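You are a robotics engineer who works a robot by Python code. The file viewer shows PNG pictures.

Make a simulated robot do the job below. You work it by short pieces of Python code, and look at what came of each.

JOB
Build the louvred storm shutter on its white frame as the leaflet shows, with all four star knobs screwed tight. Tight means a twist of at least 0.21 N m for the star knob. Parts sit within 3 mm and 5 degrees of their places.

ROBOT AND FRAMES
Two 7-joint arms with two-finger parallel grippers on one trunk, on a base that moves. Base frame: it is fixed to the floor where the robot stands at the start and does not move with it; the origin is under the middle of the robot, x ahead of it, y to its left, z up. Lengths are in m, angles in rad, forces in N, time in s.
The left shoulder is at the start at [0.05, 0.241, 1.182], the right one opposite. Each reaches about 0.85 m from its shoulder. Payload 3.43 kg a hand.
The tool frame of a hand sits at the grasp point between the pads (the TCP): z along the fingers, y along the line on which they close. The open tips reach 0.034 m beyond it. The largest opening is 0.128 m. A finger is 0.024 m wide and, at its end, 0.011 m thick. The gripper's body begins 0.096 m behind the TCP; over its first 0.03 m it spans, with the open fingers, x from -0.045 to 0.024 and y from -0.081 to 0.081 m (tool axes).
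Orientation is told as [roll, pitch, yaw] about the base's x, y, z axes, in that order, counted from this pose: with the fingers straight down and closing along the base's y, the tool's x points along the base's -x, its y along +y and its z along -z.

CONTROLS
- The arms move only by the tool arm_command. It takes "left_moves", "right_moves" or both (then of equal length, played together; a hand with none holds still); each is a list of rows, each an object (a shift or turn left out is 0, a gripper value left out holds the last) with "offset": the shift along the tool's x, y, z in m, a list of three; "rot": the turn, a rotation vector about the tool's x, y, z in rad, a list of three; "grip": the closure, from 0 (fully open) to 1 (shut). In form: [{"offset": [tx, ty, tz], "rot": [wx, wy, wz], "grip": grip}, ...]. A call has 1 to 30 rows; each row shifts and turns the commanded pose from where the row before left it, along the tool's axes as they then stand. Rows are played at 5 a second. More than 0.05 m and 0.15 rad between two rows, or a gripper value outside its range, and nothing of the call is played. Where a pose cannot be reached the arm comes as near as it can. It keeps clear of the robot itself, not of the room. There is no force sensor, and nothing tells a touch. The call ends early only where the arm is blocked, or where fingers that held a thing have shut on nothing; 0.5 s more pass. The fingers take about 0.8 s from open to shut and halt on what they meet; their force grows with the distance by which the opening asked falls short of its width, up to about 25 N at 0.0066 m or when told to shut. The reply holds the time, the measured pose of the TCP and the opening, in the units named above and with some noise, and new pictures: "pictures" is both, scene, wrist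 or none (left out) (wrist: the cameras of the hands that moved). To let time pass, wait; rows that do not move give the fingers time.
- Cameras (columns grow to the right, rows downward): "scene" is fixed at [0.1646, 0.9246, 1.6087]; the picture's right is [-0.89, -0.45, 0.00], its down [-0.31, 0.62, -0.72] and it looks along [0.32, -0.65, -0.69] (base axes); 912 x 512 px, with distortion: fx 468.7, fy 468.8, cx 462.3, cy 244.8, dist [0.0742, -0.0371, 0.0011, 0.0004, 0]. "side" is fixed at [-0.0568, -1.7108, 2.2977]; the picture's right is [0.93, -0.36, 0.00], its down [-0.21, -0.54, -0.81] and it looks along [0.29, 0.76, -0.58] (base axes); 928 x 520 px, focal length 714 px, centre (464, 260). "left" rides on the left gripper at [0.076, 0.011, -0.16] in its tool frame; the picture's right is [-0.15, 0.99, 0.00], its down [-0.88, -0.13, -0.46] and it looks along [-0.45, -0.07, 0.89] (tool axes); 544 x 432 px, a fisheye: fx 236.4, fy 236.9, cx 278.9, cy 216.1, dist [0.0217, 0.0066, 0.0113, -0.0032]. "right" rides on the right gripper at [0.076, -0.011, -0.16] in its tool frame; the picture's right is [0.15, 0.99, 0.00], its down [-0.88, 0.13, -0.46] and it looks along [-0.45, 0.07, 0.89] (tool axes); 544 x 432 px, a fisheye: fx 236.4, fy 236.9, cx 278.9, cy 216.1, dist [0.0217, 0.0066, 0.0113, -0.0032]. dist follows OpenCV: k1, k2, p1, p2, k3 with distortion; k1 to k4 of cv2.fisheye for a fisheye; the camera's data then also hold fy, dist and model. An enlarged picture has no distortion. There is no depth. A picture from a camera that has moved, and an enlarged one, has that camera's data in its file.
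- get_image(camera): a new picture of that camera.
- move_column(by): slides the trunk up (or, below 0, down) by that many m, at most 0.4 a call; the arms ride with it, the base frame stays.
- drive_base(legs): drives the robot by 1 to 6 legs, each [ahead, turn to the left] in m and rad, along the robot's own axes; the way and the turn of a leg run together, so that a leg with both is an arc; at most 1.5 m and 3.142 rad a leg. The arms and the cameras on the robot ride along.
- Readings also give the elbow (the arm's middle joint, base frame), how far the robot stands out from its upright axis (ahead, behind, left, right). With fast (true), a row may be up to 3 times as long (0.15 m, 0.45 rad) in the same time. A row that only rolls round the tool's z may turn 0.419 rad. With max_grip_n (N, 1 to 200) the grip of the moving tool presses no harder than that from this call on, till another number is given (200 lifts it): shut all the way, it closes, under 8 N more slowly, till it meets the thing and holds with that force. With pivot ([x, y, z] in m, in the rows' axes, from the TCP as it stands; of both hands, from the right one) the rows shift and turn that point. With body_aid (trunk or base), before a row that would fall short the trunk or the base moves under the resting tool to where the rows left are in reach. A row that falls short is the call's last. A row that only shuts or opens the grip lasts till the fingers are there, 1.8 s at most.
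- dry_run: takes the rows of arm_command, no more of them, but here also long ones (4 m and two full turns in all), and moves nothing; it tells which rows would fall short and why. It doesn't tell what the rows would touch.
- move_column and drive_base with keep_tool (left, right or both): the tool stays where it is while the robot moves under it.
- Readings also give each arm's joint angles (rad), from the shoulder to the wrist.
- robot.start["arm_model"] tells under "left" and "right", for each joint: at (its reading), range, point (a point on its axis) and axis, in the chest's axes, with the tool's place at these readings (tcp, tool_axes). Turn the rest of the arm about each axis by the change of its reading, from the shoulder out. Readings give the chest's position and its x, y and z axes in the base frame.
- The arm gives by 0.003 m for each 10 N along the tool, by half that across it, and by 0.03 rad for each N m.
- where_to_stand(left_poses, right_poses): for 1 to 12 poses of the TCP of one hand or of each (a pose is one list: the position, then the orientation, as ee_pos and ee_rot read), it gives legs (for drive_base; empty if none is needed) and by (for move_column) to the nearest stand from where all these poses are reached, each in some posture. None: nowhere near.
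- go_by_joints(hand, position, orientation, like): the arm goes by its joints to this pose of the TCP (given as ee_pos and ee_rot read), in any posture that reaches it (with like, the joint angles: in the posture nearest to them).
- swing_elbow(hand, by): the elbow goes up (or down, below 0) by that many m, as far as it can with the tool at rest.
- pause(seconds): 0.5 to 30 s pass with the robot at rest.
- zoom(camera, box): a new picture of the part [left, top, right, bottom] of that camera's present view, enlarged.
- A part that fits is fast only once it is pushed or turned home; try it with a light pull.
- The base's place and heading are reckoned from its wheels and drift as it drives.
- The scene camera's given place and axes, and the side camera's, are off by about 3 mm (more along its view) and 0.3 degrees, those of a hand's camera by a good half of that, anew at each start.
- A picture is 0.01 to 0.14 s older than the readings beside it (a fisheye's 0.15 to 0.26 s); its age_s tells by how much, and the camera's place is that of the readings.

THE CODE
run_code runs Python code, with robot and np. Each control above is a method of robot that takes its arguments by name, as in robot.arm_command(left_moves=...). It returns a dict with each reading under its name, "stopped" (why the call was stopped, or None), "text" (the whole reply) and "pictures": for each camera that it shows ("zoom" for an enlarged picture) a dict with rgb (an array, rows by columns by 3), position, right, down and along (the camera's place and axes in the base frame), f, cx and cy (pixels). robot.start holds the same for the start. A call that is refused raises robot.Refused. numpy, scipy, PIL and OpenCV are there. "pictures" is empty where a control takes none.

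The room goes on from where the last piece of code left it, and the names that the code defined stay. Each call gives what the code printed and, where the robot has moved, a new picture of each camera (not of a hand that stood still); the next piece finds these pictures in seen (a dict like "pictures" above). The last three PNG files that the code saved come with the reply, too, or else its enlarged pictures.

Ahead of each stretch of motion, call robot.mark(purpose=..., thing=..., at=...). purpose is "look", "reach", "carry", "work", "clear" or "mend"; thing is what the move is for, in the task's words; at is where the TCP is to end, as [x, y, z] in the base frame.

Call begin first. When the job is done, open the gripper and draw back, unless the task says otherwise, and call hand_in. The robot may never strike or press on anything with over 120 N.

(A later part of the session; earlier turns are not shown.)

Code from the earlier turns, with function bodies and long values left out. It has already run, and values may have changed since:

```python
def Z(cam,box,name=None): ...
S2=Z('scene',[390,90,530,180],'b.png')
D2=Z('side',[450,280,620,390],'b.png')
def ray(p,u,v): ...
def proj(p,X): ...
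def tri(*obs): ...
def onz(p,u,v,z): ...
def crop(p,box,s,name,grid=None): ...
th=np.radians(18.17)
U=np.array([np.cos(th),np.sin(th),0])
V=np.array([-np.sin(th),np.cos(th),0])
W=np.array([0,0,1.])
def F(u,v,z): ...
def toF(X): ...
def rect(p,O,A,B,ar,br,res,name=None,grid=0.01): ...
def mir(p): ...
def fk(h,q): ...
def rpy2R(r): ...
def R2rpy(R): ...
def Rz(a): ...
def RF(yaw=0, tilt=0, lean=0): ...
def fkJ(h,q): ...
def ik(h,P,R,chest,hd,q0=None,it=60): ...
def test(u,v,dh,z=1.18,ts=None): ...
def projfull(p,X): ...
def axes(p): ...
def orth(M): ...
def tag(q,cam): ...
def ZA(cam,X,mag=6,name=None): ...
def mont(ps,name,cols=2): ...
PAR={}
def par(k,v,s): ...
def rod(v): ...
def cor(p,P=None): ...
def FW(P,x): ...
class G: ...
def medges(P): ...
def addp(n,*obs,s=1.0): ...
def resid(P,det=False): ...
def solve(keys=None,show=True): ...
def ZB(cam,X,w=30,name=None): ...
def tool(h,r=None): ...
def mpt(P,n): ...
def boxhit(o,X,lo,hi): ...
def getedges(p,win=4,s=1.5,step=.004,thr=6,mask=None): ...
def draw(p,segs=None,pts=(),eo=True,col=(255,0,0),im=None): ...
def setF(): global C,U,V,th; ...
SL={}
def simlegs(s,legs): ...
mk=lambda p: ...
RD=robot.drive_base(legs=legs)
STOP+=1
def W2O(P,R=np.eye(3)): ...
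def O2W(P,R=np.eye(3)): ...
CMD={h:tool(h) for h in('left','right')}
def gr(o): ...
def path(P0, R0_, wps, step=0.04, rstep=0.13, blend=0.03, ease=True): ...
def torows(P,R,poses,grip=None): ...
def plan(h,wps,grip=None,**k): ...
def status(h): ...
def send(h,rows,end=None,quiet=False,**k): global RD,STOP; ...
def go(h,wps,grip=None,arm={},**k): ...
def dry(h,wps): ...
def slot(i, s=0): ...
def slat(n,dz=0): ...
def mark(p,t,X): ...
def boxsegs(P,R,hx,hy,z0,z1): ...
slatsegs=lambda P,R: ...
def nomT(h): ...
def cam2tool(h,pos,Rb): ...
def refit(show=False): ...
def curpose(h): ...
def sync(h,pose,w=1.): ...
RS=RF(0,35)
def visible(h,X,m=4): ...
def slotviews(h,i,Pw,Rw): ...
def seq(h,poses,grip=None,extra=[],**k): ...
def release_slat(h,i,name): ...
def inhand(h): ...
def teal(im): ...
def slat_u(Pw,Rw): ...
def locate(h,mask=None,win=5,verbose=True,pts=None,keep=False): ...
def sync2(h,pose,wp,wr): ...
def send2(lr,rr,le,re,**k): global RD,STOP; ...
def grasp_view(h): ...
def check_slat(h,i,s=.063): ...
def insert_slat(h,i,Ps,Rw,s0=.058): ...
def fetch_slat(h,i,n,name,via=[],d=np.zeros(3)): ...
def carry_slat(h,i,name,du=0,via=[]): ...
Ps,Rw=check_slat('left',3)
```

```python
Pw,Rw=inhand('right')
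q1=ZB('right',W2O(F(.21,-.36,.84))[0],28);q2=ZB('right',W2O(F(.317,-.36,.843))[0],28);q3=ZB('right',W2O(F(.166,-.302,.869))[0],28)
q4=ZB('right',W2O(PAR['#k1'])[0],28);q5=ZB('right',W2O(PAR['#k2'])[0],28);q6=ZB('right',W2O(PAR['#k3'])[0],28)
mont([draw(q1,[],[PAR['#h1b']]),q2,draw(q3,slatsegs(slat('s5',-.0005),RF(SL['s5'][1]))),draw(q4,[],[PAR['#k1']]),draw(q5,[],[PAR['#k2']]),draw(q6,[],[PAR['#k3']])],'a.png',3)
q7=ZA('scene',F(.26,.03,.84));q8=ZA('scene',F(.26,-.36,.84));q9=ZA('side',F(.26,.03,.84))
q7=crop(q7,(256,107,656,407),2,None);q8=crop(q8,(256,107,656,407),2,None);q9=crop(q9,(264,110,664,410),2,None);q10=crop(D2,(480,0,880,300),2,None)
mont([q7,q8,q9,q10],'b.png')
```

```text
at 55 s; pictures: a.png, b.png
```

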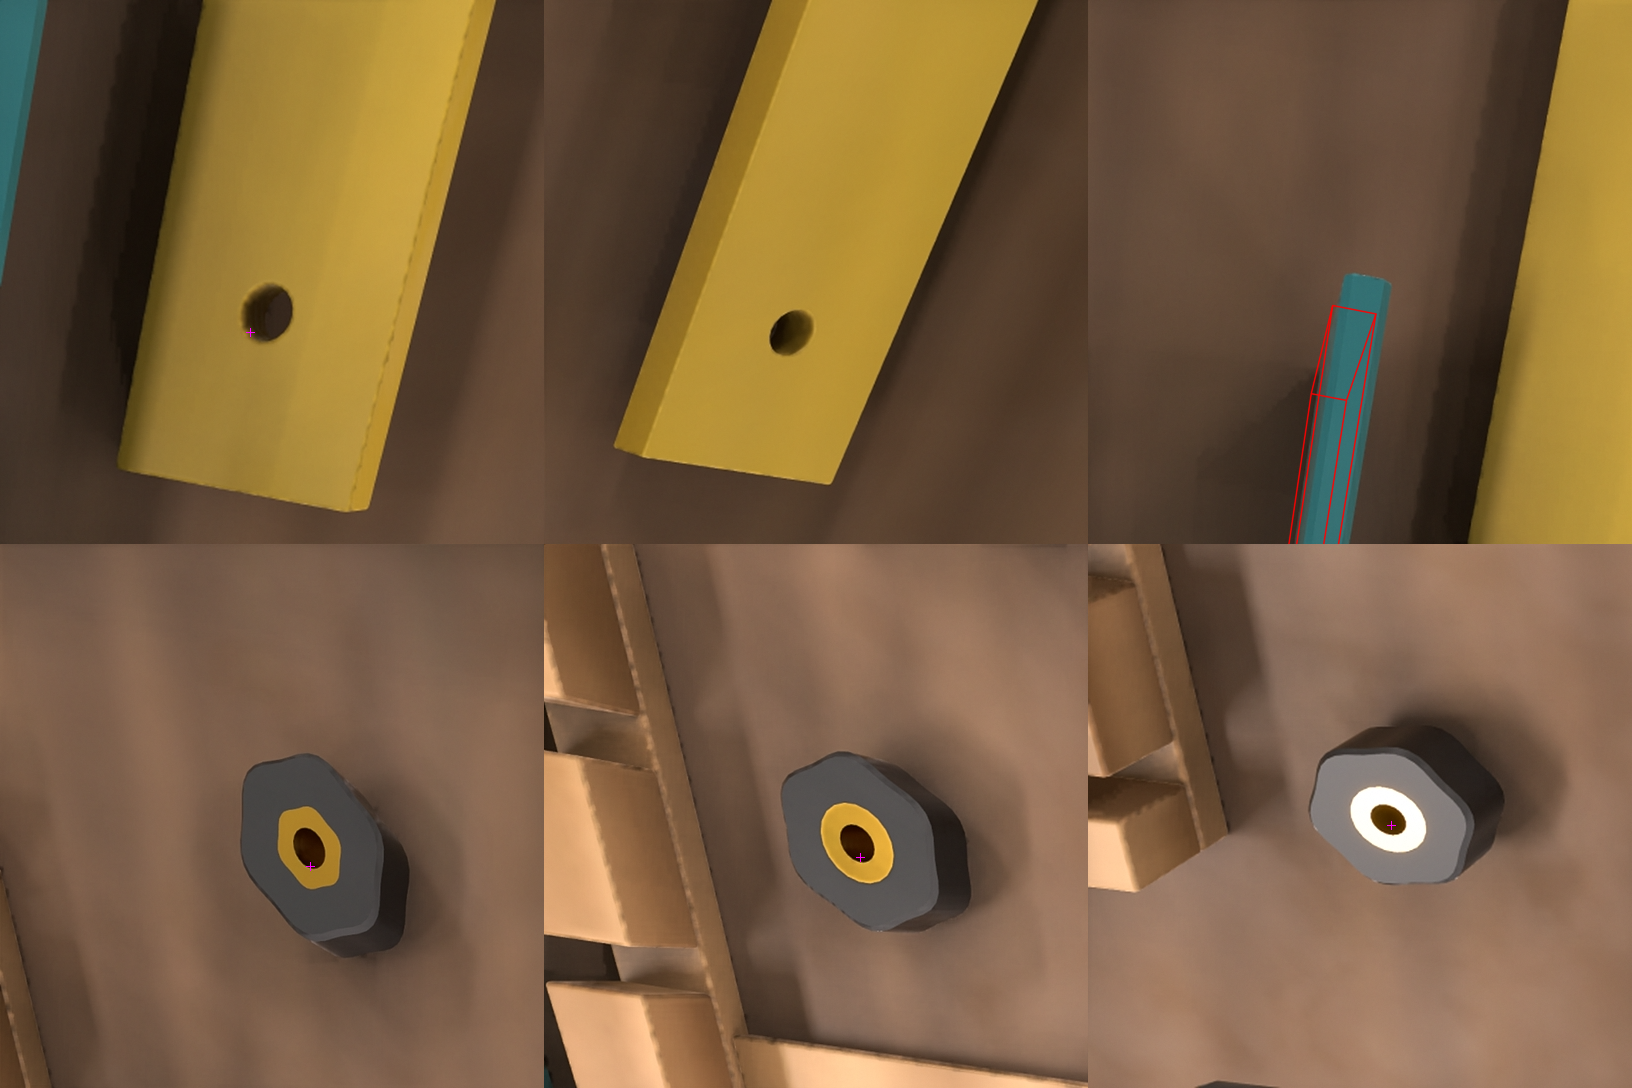

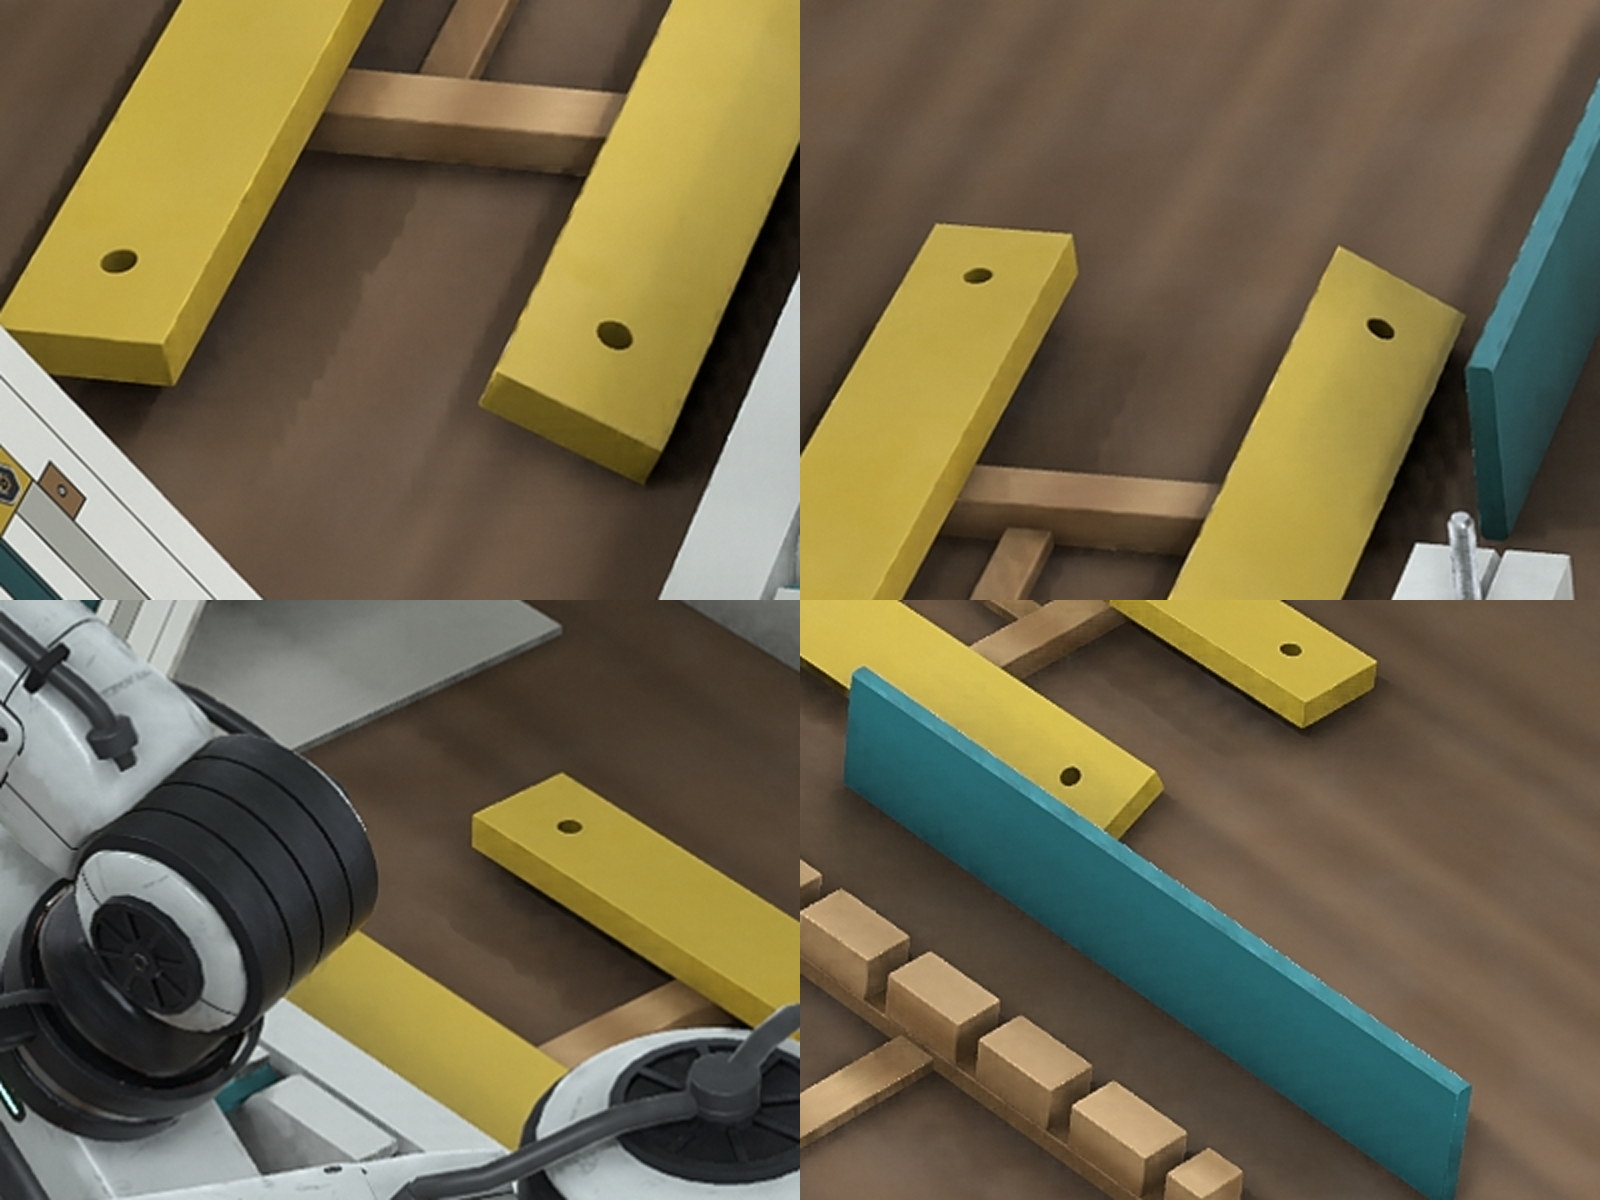

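```python
SP=np.array([.0013]*3+[.002]*3)
addp('#h1b',(q1,267,313),(q8,580,328),(q10,270.5,176),s=2)
addp('#h2b',(q2,247.5,332.5),(q8,178,275.5),(q10,491,49.5),s=2)
addp('#h1',(q7,614,335),s=2);addp('#h2',(q7,119,261),(q9,569,226.5),s=2)
addp('#k1',(q4,309,304),s=2);addp('#k2',(q5,313.5,299.5),s=2);addp('#k3',(q6,300,275.5),s=2)
addp('#s5n',(q3,279.5,275.5),(q8,679,367),(q10,60,68),s=2)
addp('#rA',(q1,349,512),(q8,539,246),(q10,355,170),s=2)
addp('#rB',(q1,118,467),(q8,665,315),s=2)
addp('#rAb',(q1,368,509),(q10,364,189),s=2)
addp('#fA',(q2,287,485),(q8,137,224),(q10,576,61),s=2)
addp('#fB',(q2,102,457),(q8,273,234),(q10,505,100),s=2)
addp('#fBb',(q2,71,446),(q8,279,273),(q10,504,128),s=2)
refit(show=['left','right','fr','z0','zt','zs','vs','pitch',('stand',1),('right',STOP)]);g=G(PAR)
for k in('#h1','#h1b','#h2','#h2b','#s5n','#rA','#rB','#rAb','#fA','#fB','#fBb','#k1','#k2','#k3'): print(k,toF(PAR[k]))
d=toF(PAR['#rA'])-toF(PAR['#rB']);print(np.linalg.norm(d),np.degrees(np.arctan2(d[2],d[0])))
print('hole',np.linalg.norm(onz(cor(q7),101,262,.8433)-onz(cor(q7),137,261,.8433)),np.linalg.norm(PAR['#h1']-PAR['#h1b']),np.linalg.norm(PAR['#h2']-PAR['#h2b']))
Pw,Rw=curpose('right');print(toF(Pw),np.degrees(R2rpy(Rz(-th)@Rw)));status('right');print(RD['text'])
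```

```text
left [ 1.6  0.7  2.2  3.1 -0.6  1.2] +- [0.3 0.3 0.9 1.2 1.3 1.2]
right [-1.1 -0.8  1.   1.5 -1.   0.1] +- [0.3 0.4 0.9 1.4 1.3 1.2]
fr [595.7 150.7 316.5] +- [0.7 0.9 1.1]
z0 [820.4] +- [1.]
zt [871.8] +- [0.9]
vs [196.3] +- [0.4]
zs [895.2] +- [1.]
pitch [56.1] +- [0.1]
('stand', 1) [-1.2  2.  -0.6] +- [0.8 1.  1.4]
('right', 25) [-0.9  0.2  1.7 -0.2 -0.2 -0.5] +- [0.9 0.8 0.8 1.8 1.6 1.4]
rms 0.33251959640044465
#h1 [0.2091 0.0289 0.839 ]
#h1b [ 0.2089 -0.3635  0.8392]
#h2 [0.3161 0.026  0.8437]
#h2b [ 0.3158 -0.3664  0.8438]
#s5n [ 0.166  -0.3006  0.8698]
#rA [ 0.2251 -0.3873  0.8482]
#rB [ 0.1931 -0.3872  0.8306]
#rAb [ 0.2308 -0.3874  0.8373]
#fA [ 0.3342 -0.3902  0.8438]
#fB [ 0.2978 -0.3901  0.8442]
#fBb [ 0.2977 -0.3902  0.8323]
#k1 [ 0.0015 -0.2966  0.8379]
#k2 [-0.0352 -0.3697  0.8378]
#k3 [-0.035  -0.5271  0.838 ]
0.03653755450955552 28.891919037155215
hole 0.007448927339325663 0.39240604639258236 0.392355185731439
[ 0.1639 -0.442   0.9558] [ -0.1749   0.0264 -90.5331]
right t 55.3 F [ 0.1638 -0.4408  0.9565] rpy [ -0.06   0.23 -90.47] err mm [-0.1  0.7  1.3] mrad [4. 1. 7.] open 0.0233 q [1.585, 0.51, -1.555, 0.784, -1.574, 1.595, -1.316] stopped None
time: 55.3
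left_ee_pos: [0.6135, 0.1097, 0.8692]
left_ee_rot: [0.61, -0.002, 0.313]
left_opening: 0.0061
left_joint angles: [1.66, -0.086, -2.108, 1.276, 1.681, -1.674, 1.326]
left_elbow: [0.49, 0.1952, 1.1961]
right_ee_pos: [0.89, -0.2191, 0.9565]
right_ee_rot: [-0.001, 0.004, -1.262]
right_opening: 0.0233
right_joint angles: [1.585, 0.51, -1.555, 0.784, -1.574, 1.595, -1.316]
right_elbow: [0.6288, -0.3601, 1.1852]
left joints allow a turn about the tool's z of: [4.189, -1.745]
trunk travel left (down, up): [-0.353, 0.048]
robot x, y, heading: [0.2021, -0.0991, 0.286]
stands out: [0.69, 0.28, 0.296, 0.43]
chest position: [0.2032, -0.0972, 1.1818]
chest axes: [[0.9587, 0.2843, 0.0], [-0.2843, 0.9587, 0.0], [0.0, 0.0, 1.0]]
at 55 s; pictures: none, as the robot has not moved
```

```python
SL['s5']=(np.array([.164,-.4397,.8695]),SL['s5'][1]);SL['s6']=(np.array([-.1322,-.420,.8695]),SL['s6'][1]);RS=RF(0,35)
sync2('right',(Pw,Rw),.9,.6)
release_slat('left',3,'fourth slat')
Pl=O2W(*CMD['left'])[0]
lr,lp=plan('left',[(Pl-RS[:,2]*.085,RS),(F(-.2,.33,1.01),RF(20))],step=.04)
for r_ in lr[5:]: r_['grip']=gr(.052)
rr,rp=plan('right',[(slat('s5',-.0005),RF(SL['s5'][1]))],step=.02)
mark('reach','fifth slat',slat('s5'))
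send2(lr,[dict()]*(len(lr)-len(rr))+rr,lp[-1],rp[-1])
grasp_view('right')
dry('right',[(slat('s5',.12),RF(-90)),(slot(4,.105),RS),(slot(4,0),RS),(slot(4,.085),RS),(slat('s6',.095),RF(-90)),(slat('s6',0),RF(-90)),(slat('s6',.12),RF(-90)),(slot(5,.105),RS),(slot(5,0),RS)]);
```

```text
left t 59.8 F [-0.1975  0.329   1.0105] rpy [ 0.   -0.17 20.16] err mm [ 2.5 -1.   0.5] mrad [ 1.  -2.8  2.9] open 0.0521 q [2.145, 1.92, -1.759, 2.295, 1.665, -1.96, 0.791] stopped None
right t 59.8 F [ 0.1641 -0.4367  0.87  ] rpy [ -0.17   0.11 -91.05] err mm [0.1 3.  0.1] mrad [ 2.   3.  -3.8] open 0.0233 q [1.442, 0.485, -1.573, 0.747, -1.599, 1.449, -1.318] stopped None
[ 0.1637 -0.4367  0.8694]
every row is in reach
at 60 s; pictures: scene, right, left, side, a.png
```

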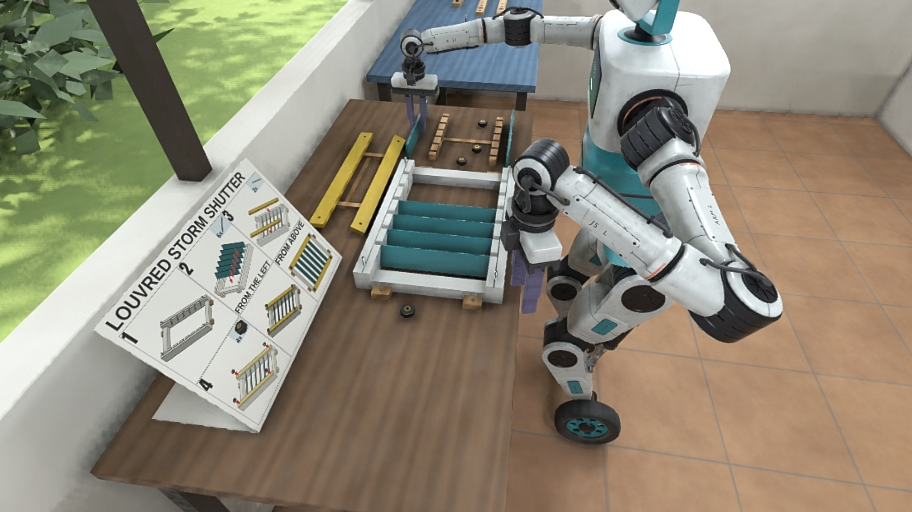

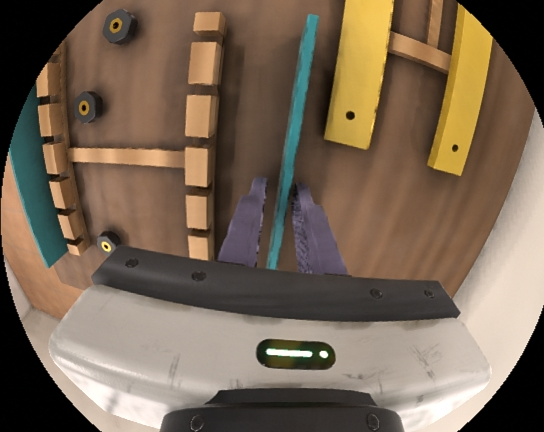

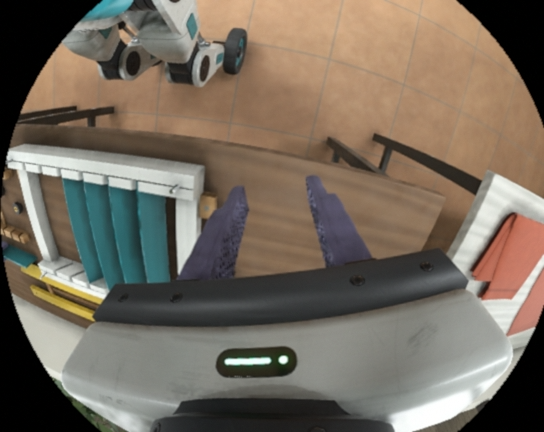

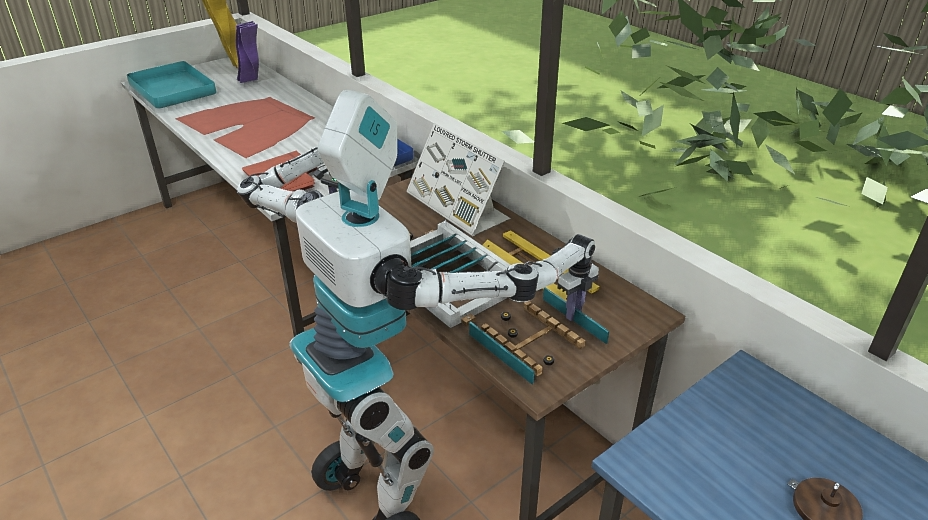

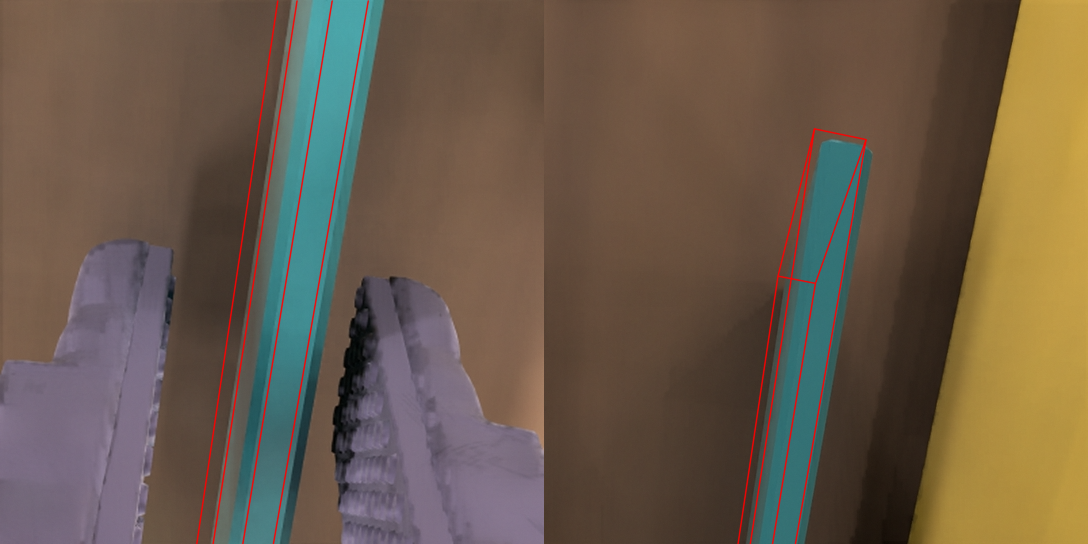

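```python
sync2('right',inhand('right'),.5,.5)
send('right',[dict(grip=1.)])
def carry_slat(h,i,name,du=0,via=[]):
    mark('carry',name,slot(i));P,R=O2W(*CMD[h])
    go(h,[(P+W*.125,R)]+via+[(slot(i,.125)-U*du,RS),(slot(i,.063)-U*du,RS)],step=.035,rstep=.11)
    Pc,Rc=CMD[h];CMD[h]=(Pc+U*du,Rc)
carry_slat('right',4,'fifth slat',.0015)
Ps,Rw=check_slat('right',4)
```

```text
right t 60.5 F [ 0.1642 -0.4367  0.8702] rpy [ -0.17   0.23 -90.93] err mm [0.3 1.4 0.6] mrad [3.  1.1 0.5] open 0.0059 q [1.442, 0.485, -1.573, 0.749, -1.599, 1.447, -1.318] stopped None
right t 65.3 F [ 0.0012 -0.1329  0.9196] rpy [35.07  0.4  -0.06] err mm [ 2.7  1.4 -0.6] mrad [ 1.1  7.  -1.1] open 0.0059 q [1.279, 0.616, -1.412, 1.74, -1.485, 1.07, -2.142] stopped None
loc right [22, 47, 117, 138, 121, 45, 106, 89] rms 0.43 [-0.7  0.9 -4.2  2.4  2.1 -0.9] F [ 0.0003 -0.1356  0.9214] [35.04  0.37  0.03] vs cmd mm [ 0.3 -1.3  1.1] mrad [0.8 6.5 0.5]
slat ends -137.8 140.8 mid 1.5  top near/far -2.8 -1.7
target in tool axes [ 1.7438  0.3977 -1.0867] [ 0.7504 -5.5884 -3.3611]
at 65 s; pictures: scene, right, side, a.png
```

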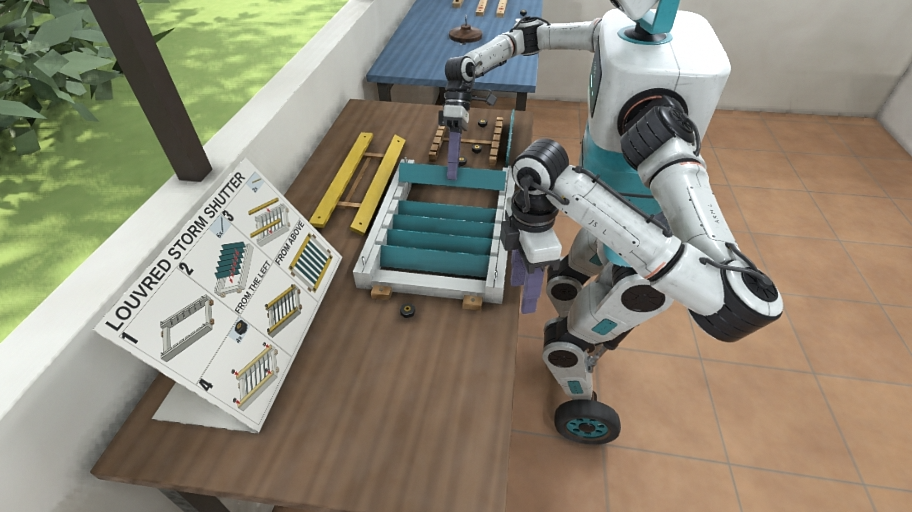

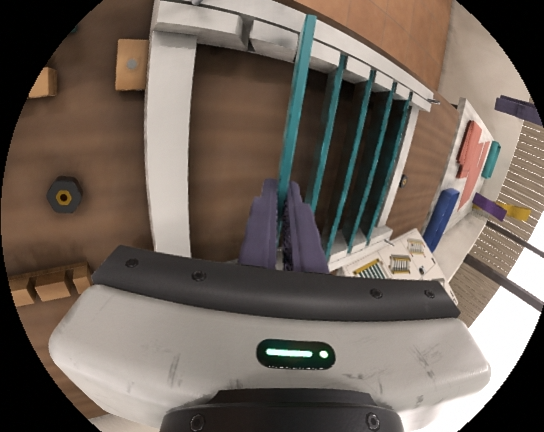

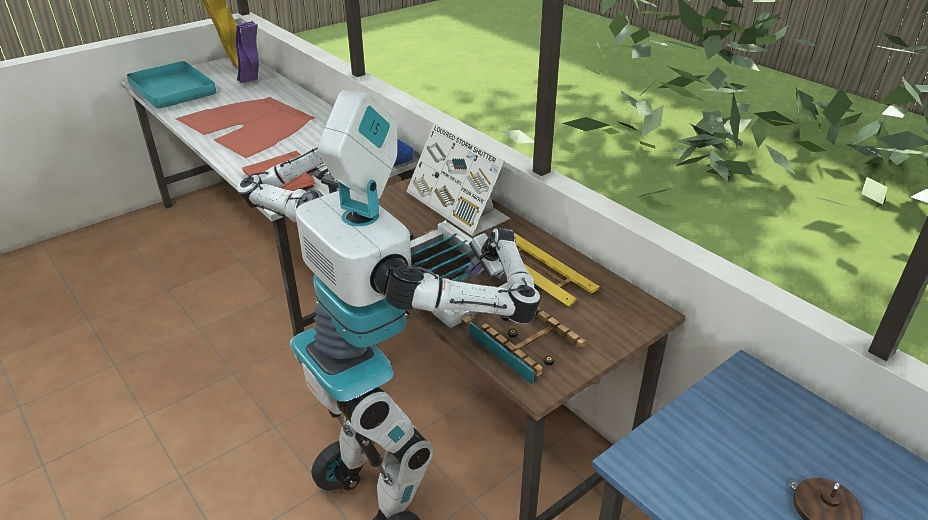

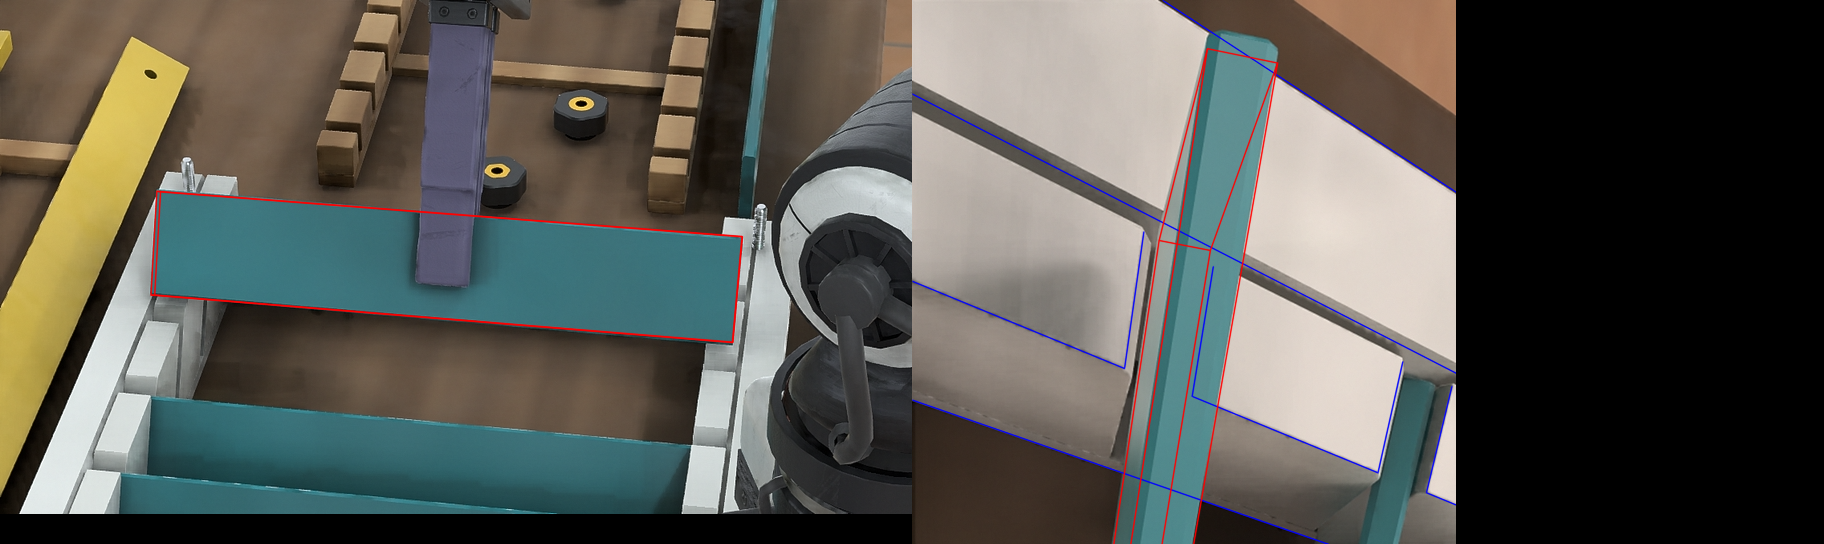

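```python
insert_slat('right',4,Ps,Rw,.063)
```

```text
right t 66.7 F [-0.0019 -0.1211  0.903 ] rpy [35.24 -0.23 -0.18] err mm [-1.9 -0.   1.6] mrad [ 4.1 -4.  -3.1] open 0.0059 q [1.25, 0.588, -1.435, 1.737, -1.536, 1.028, -2.124] stopped None
loc right [19, 50, 112, 135, 121, 106, 97] rms 0.45 [-1.7  1.6 -3.6  2.2 -1.8  0.4] F [-0.0021 -0.124   0.9044] [35.21 -0.15 -0.07] vs cmd mm [-2.1 -2.9  3. ] mrad [ 3.7 -2.6 -1.2]
slat ends -138.6 140.4 mid 0.9  top near/far -4.0 -2.9
lag [-0.0004  0.0007]
right t 68.2 F [-0.0019 -0.0966  0.8682] rpy [35.07  0.06  0.11] err mm [-1.9  1.1  0.2] mrad [1.1 1.  1.9] open 0.0059 q [1.203, 0.508, -1.47, 1.663, -1.588, 0.981, -2.128] stopped None
loc right [33, 74, 78, 68, 56] rms 0.27 [ 0.  -0.1 -1.8 -0.7 -0.3  1.1] F [-0.0021 -0.0988  0.8694] [35.18  0.04  0.02] vs cmd mm [-2.1 -1.1  1.4] mrad [3.1 0.7 0.3]
left to seat [-2.1494  0.0611  1.9584]
at 68 s; pictures: scene, right, side, a.png
```

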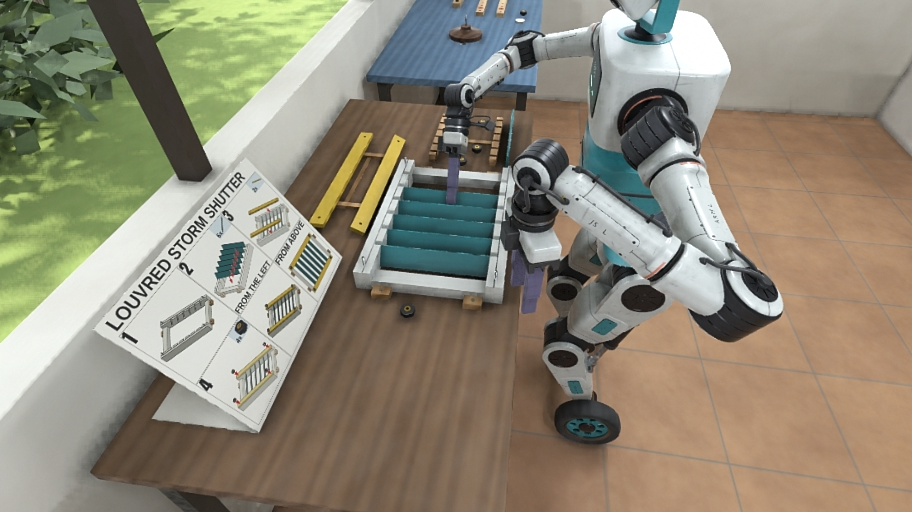

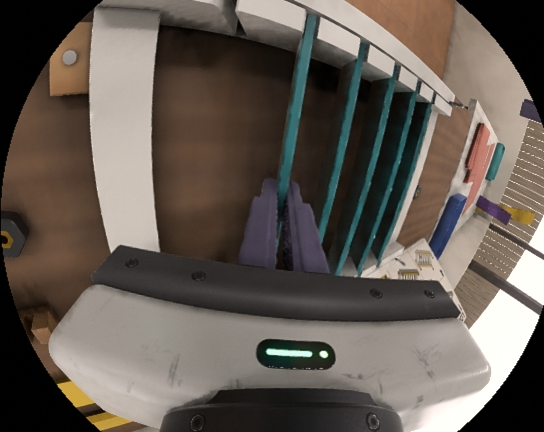

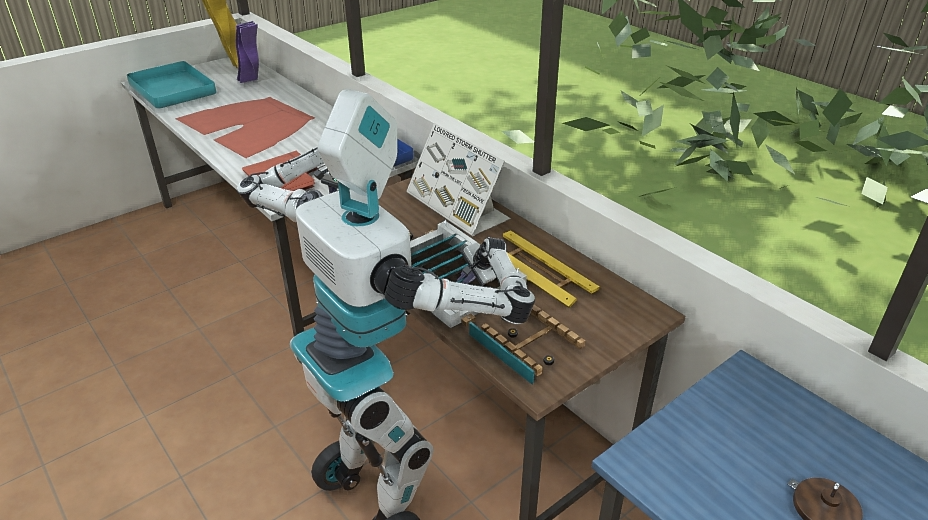

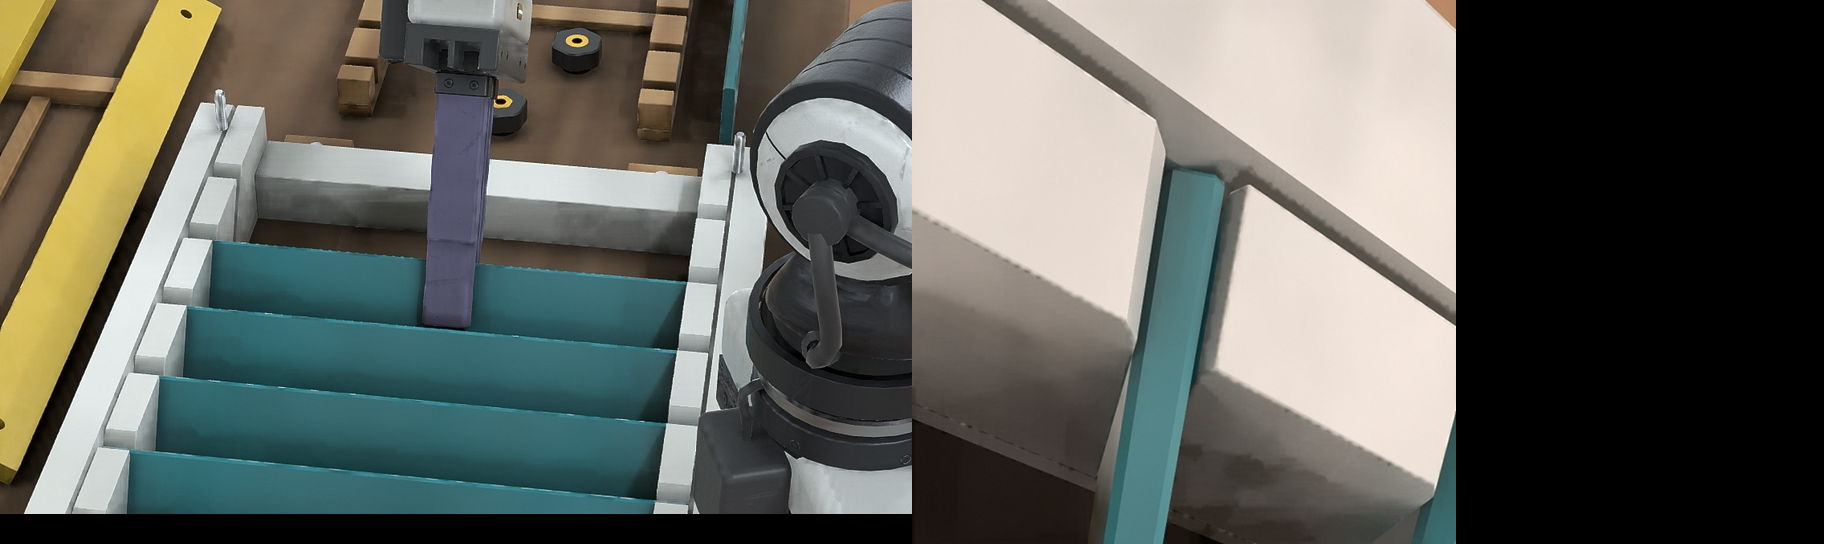

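```python
print(toF(onz(cor(S2),661,437,g.z0)),toF(onz(cor(S2),623,435,g.z0)))
print(toF(tri((cor(S2),666,381),(cor(D2),210,215))[0]),toF(tri((cor(S2),703,156),(cor(D2),478,420))[0]))
```

```text
[-0.1006 -0.2967  0.8204] [-0.0811 -0.2957  0.8204]
[-0.1021 -0.2996  0.8517] [-0.0991 -0.5446  0.8476]
at 68 s; pictures: none, as the robot has not moved
```

```python
release_slat('right',4,'fifth slat')
Rg=fetch_slat('right',4,'s6','sixth slat')
grasp_view('right')
```

```text
right t 73.1 F [-0.1287 -0.4184  0.8699] rpy [  0.06  -0.34 -89.44] err mm [3.5 1.6 0. ] mrad [-6.  -1.1  2. ] open 0.0229 q [1.316, 1.297, -1.578, 2.271, -1.794, 1.428, -0.616] stopped None
[-0.1288 -0.4183  0.871 ]
at 73 s; pictures: scene, right, side, a.png
```

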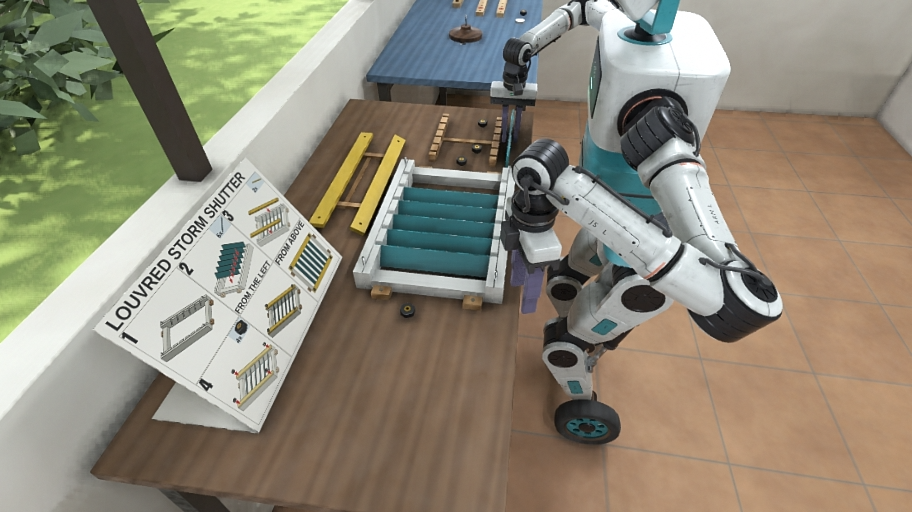

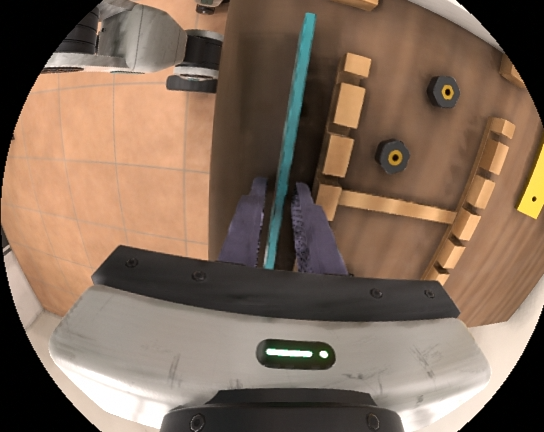

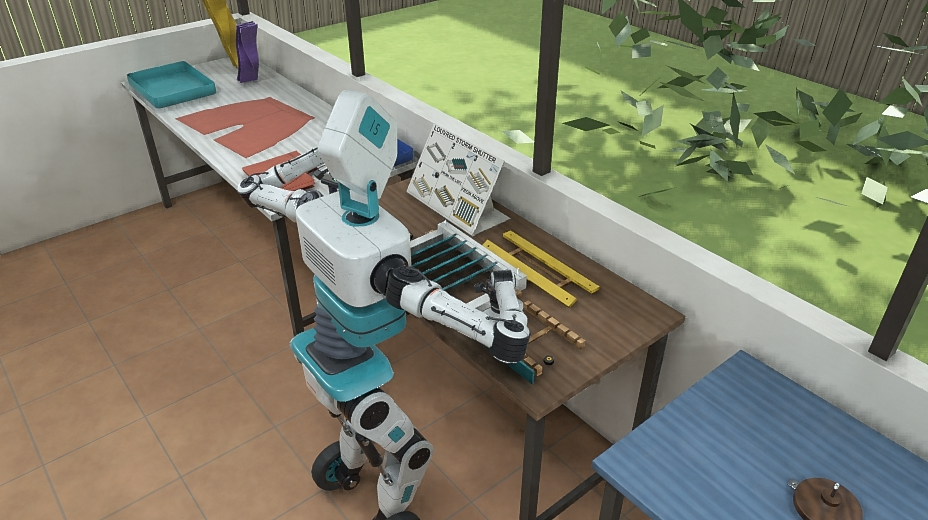

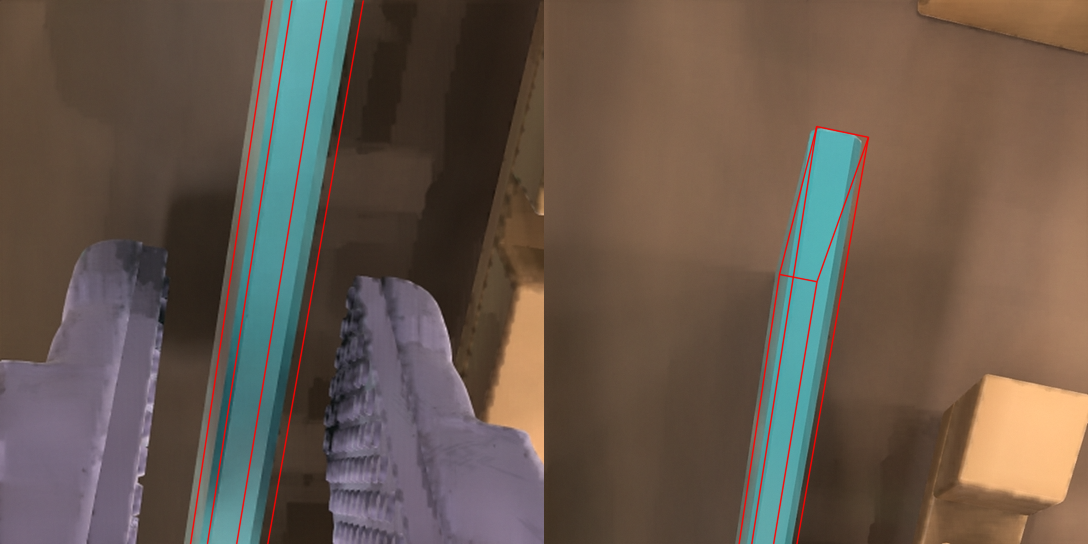

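```python
send('right',[dict(grip=1.)])
def go(h,wps,grip=None,arm={},still=1,**k):
    rows,ps=plan(h,wps,grip,**k);send(h,rows+[dict()]*still,ps[-1],**arm)
carry_slat('right',5,'sixth slat',0)
Ps,Rw=check_slat('right',5)
```

```text
right t 73.9 F [-0.1288 -0.4185  0.8699] rpy [  0.06  -0.34 -89.44] err mm [3.4 1.5 0. ] mrad [-6.  -1.1  2. ] open 0.0059 q [1.316, 1.297, -1.578, 2.272, -1.794, 1.428, -0.616] stopped None
right t 78.5 F [-0.0004 -0.1893  0.9184] rpy [34.89  0.06 -0.12] err mm [-0.4  1.1 -1.8] mrad [-1.9  1.  -2.1] open 0.0059 q [1.272, 0.768, -1.407, 1.787, -1.415, 1.077, -2.258] stopped None
loc right [25, 91, 169, 159, 139, 91, 135, 106] rms 0.45 [-1.1  0.7 -3.4  3.3  1.7 -1.5] F [-0.0011 -0.1914  0.9194] [34.98  0.06 -0.12] vs cmd mm [-1.1 -1.  -0.8] mrad [-0.4  1.  -2.1]
slat ends -139.8 138.8 mid -0.5  top near/far -2.0 -3.2
target in tool axes [-1.5457  1.2672 -3.1769] [-0.3793  0.4195 -2.3077]
at 79 s; pictures: scene, right, side, a.png
```

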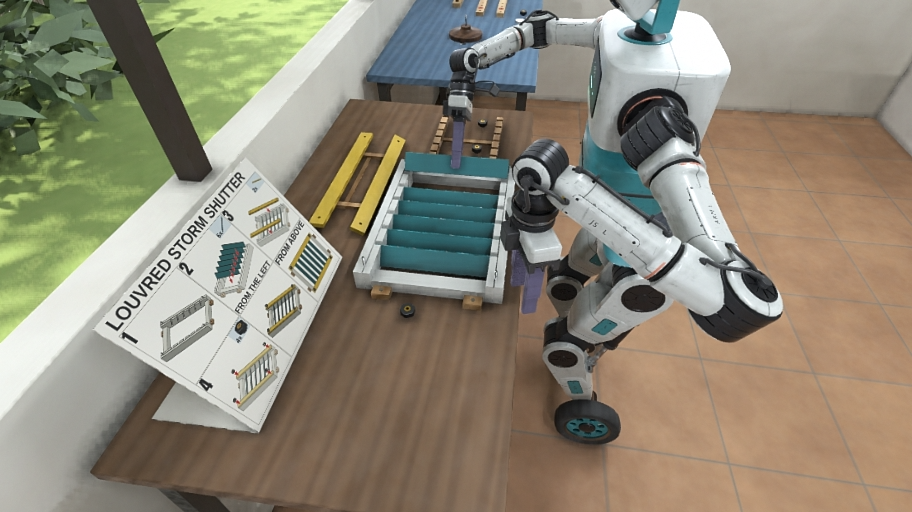

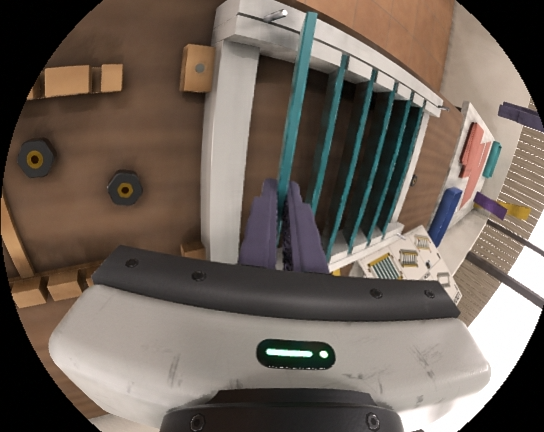

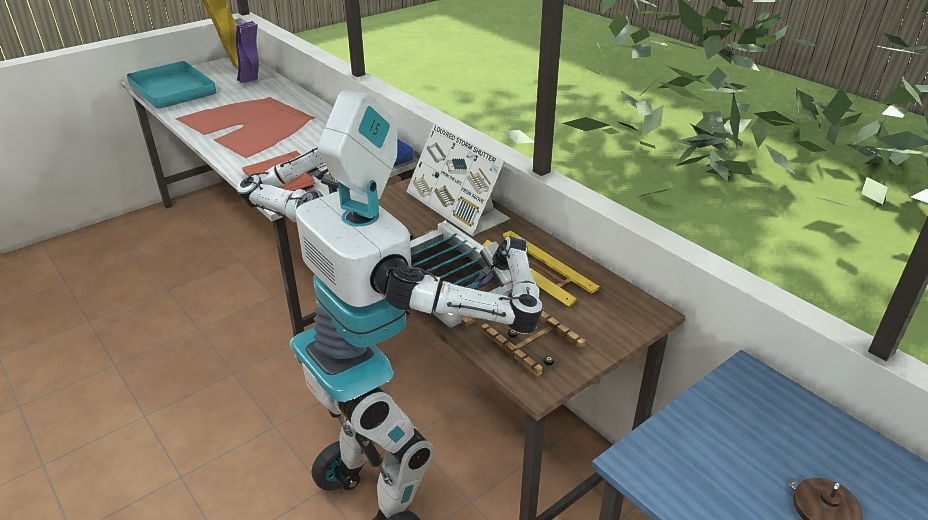

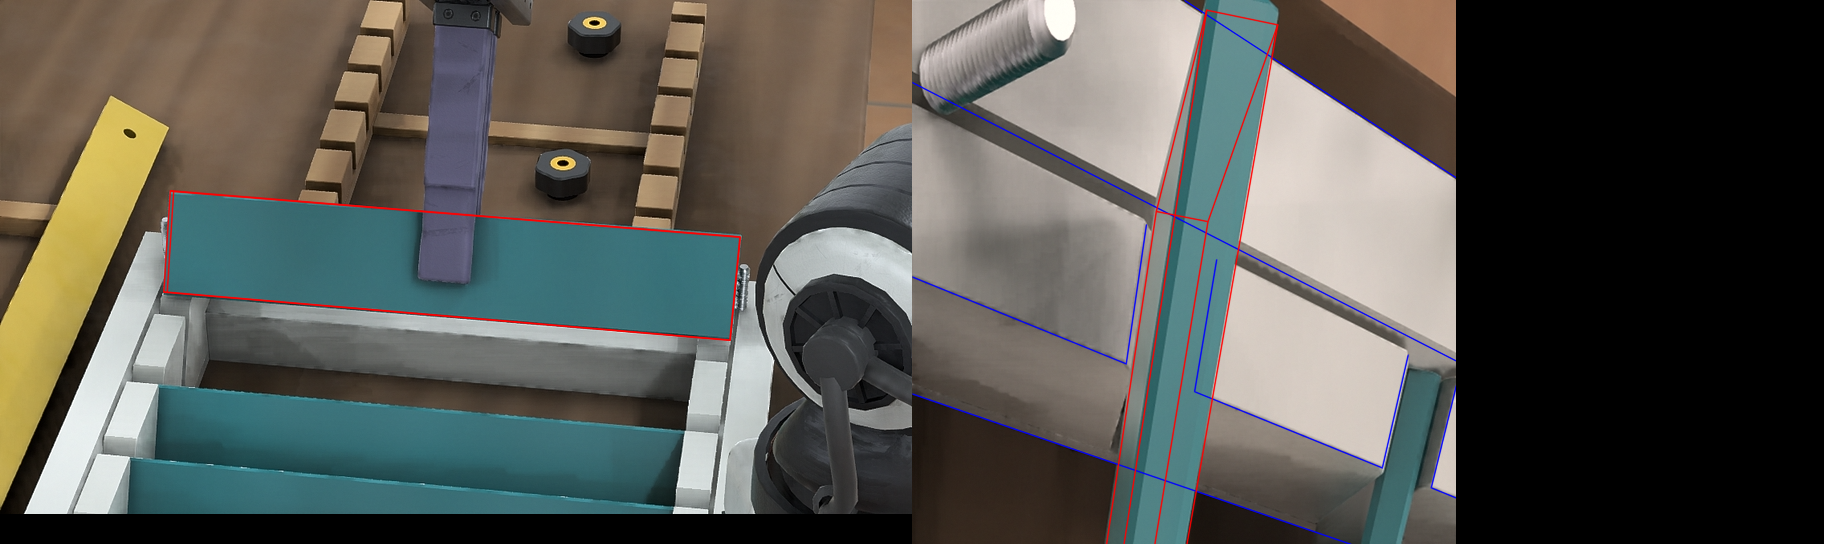

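```python
for q in locate.ps: getedges(q,3,step=.01)
insert_slat('right',5,Ps,Rw,.060)
```

```text
right t 79.9 F [ 0.0011 -0.1764  0.9028] rpy [35.07 -0.11 -0.23] err mm [1.1 0.7 1.4] mrad [ 1.1 -2.  -4.1] open 0.0059 q [1.25, 0.731, -1.422, 1.765, -1.449, 1.047, -2.251] stopped None
loc right [31, 85, 161, 157, 143, 82, 134, 108] rms 0.41 [-0.2  0.9 -1.4  4.  -1.2 -0.1] F [ 0.0006 -0.1786  0.904 ] [34.96  0.06 -0.17] vs cmd mm [ 0.6 -1.4  2.6] mrad [-0.8  1.1 -3. ]
slat ends -140.2 138.6 mid -0.8  top near/far -1.7 -3.0
lag [ 0.0007 -0.0006]
right t 81.4 F [ 0.0017 -0.1524  0.8699] rpy [34.89 -0.23 -0.12] err mm [1.7 1.3 1.9] mrad [-1.9 -4.  -2.1] open 0.0059 q [1.201, 0.654, -1.457, 1.712, -1.517, 0.99, -2.236] stopped None
loc right [21, 82, 163, 152, 143, 95, 83] rms 0.40 [-0.8  1.4 -2.1  4.8 -1.3  1.8] F [ 0.0014 -0.1556  0.8714] [34.92 -0.01 -0.08] vs cmd mm [ 1.4 -1.8  3.4] mrad [-1.4 -0.2 -1.4]
left to seat [ 1.3751 -0.4669  4.055 ]
at 81 s; pictures: scene, right, side, a.png
```

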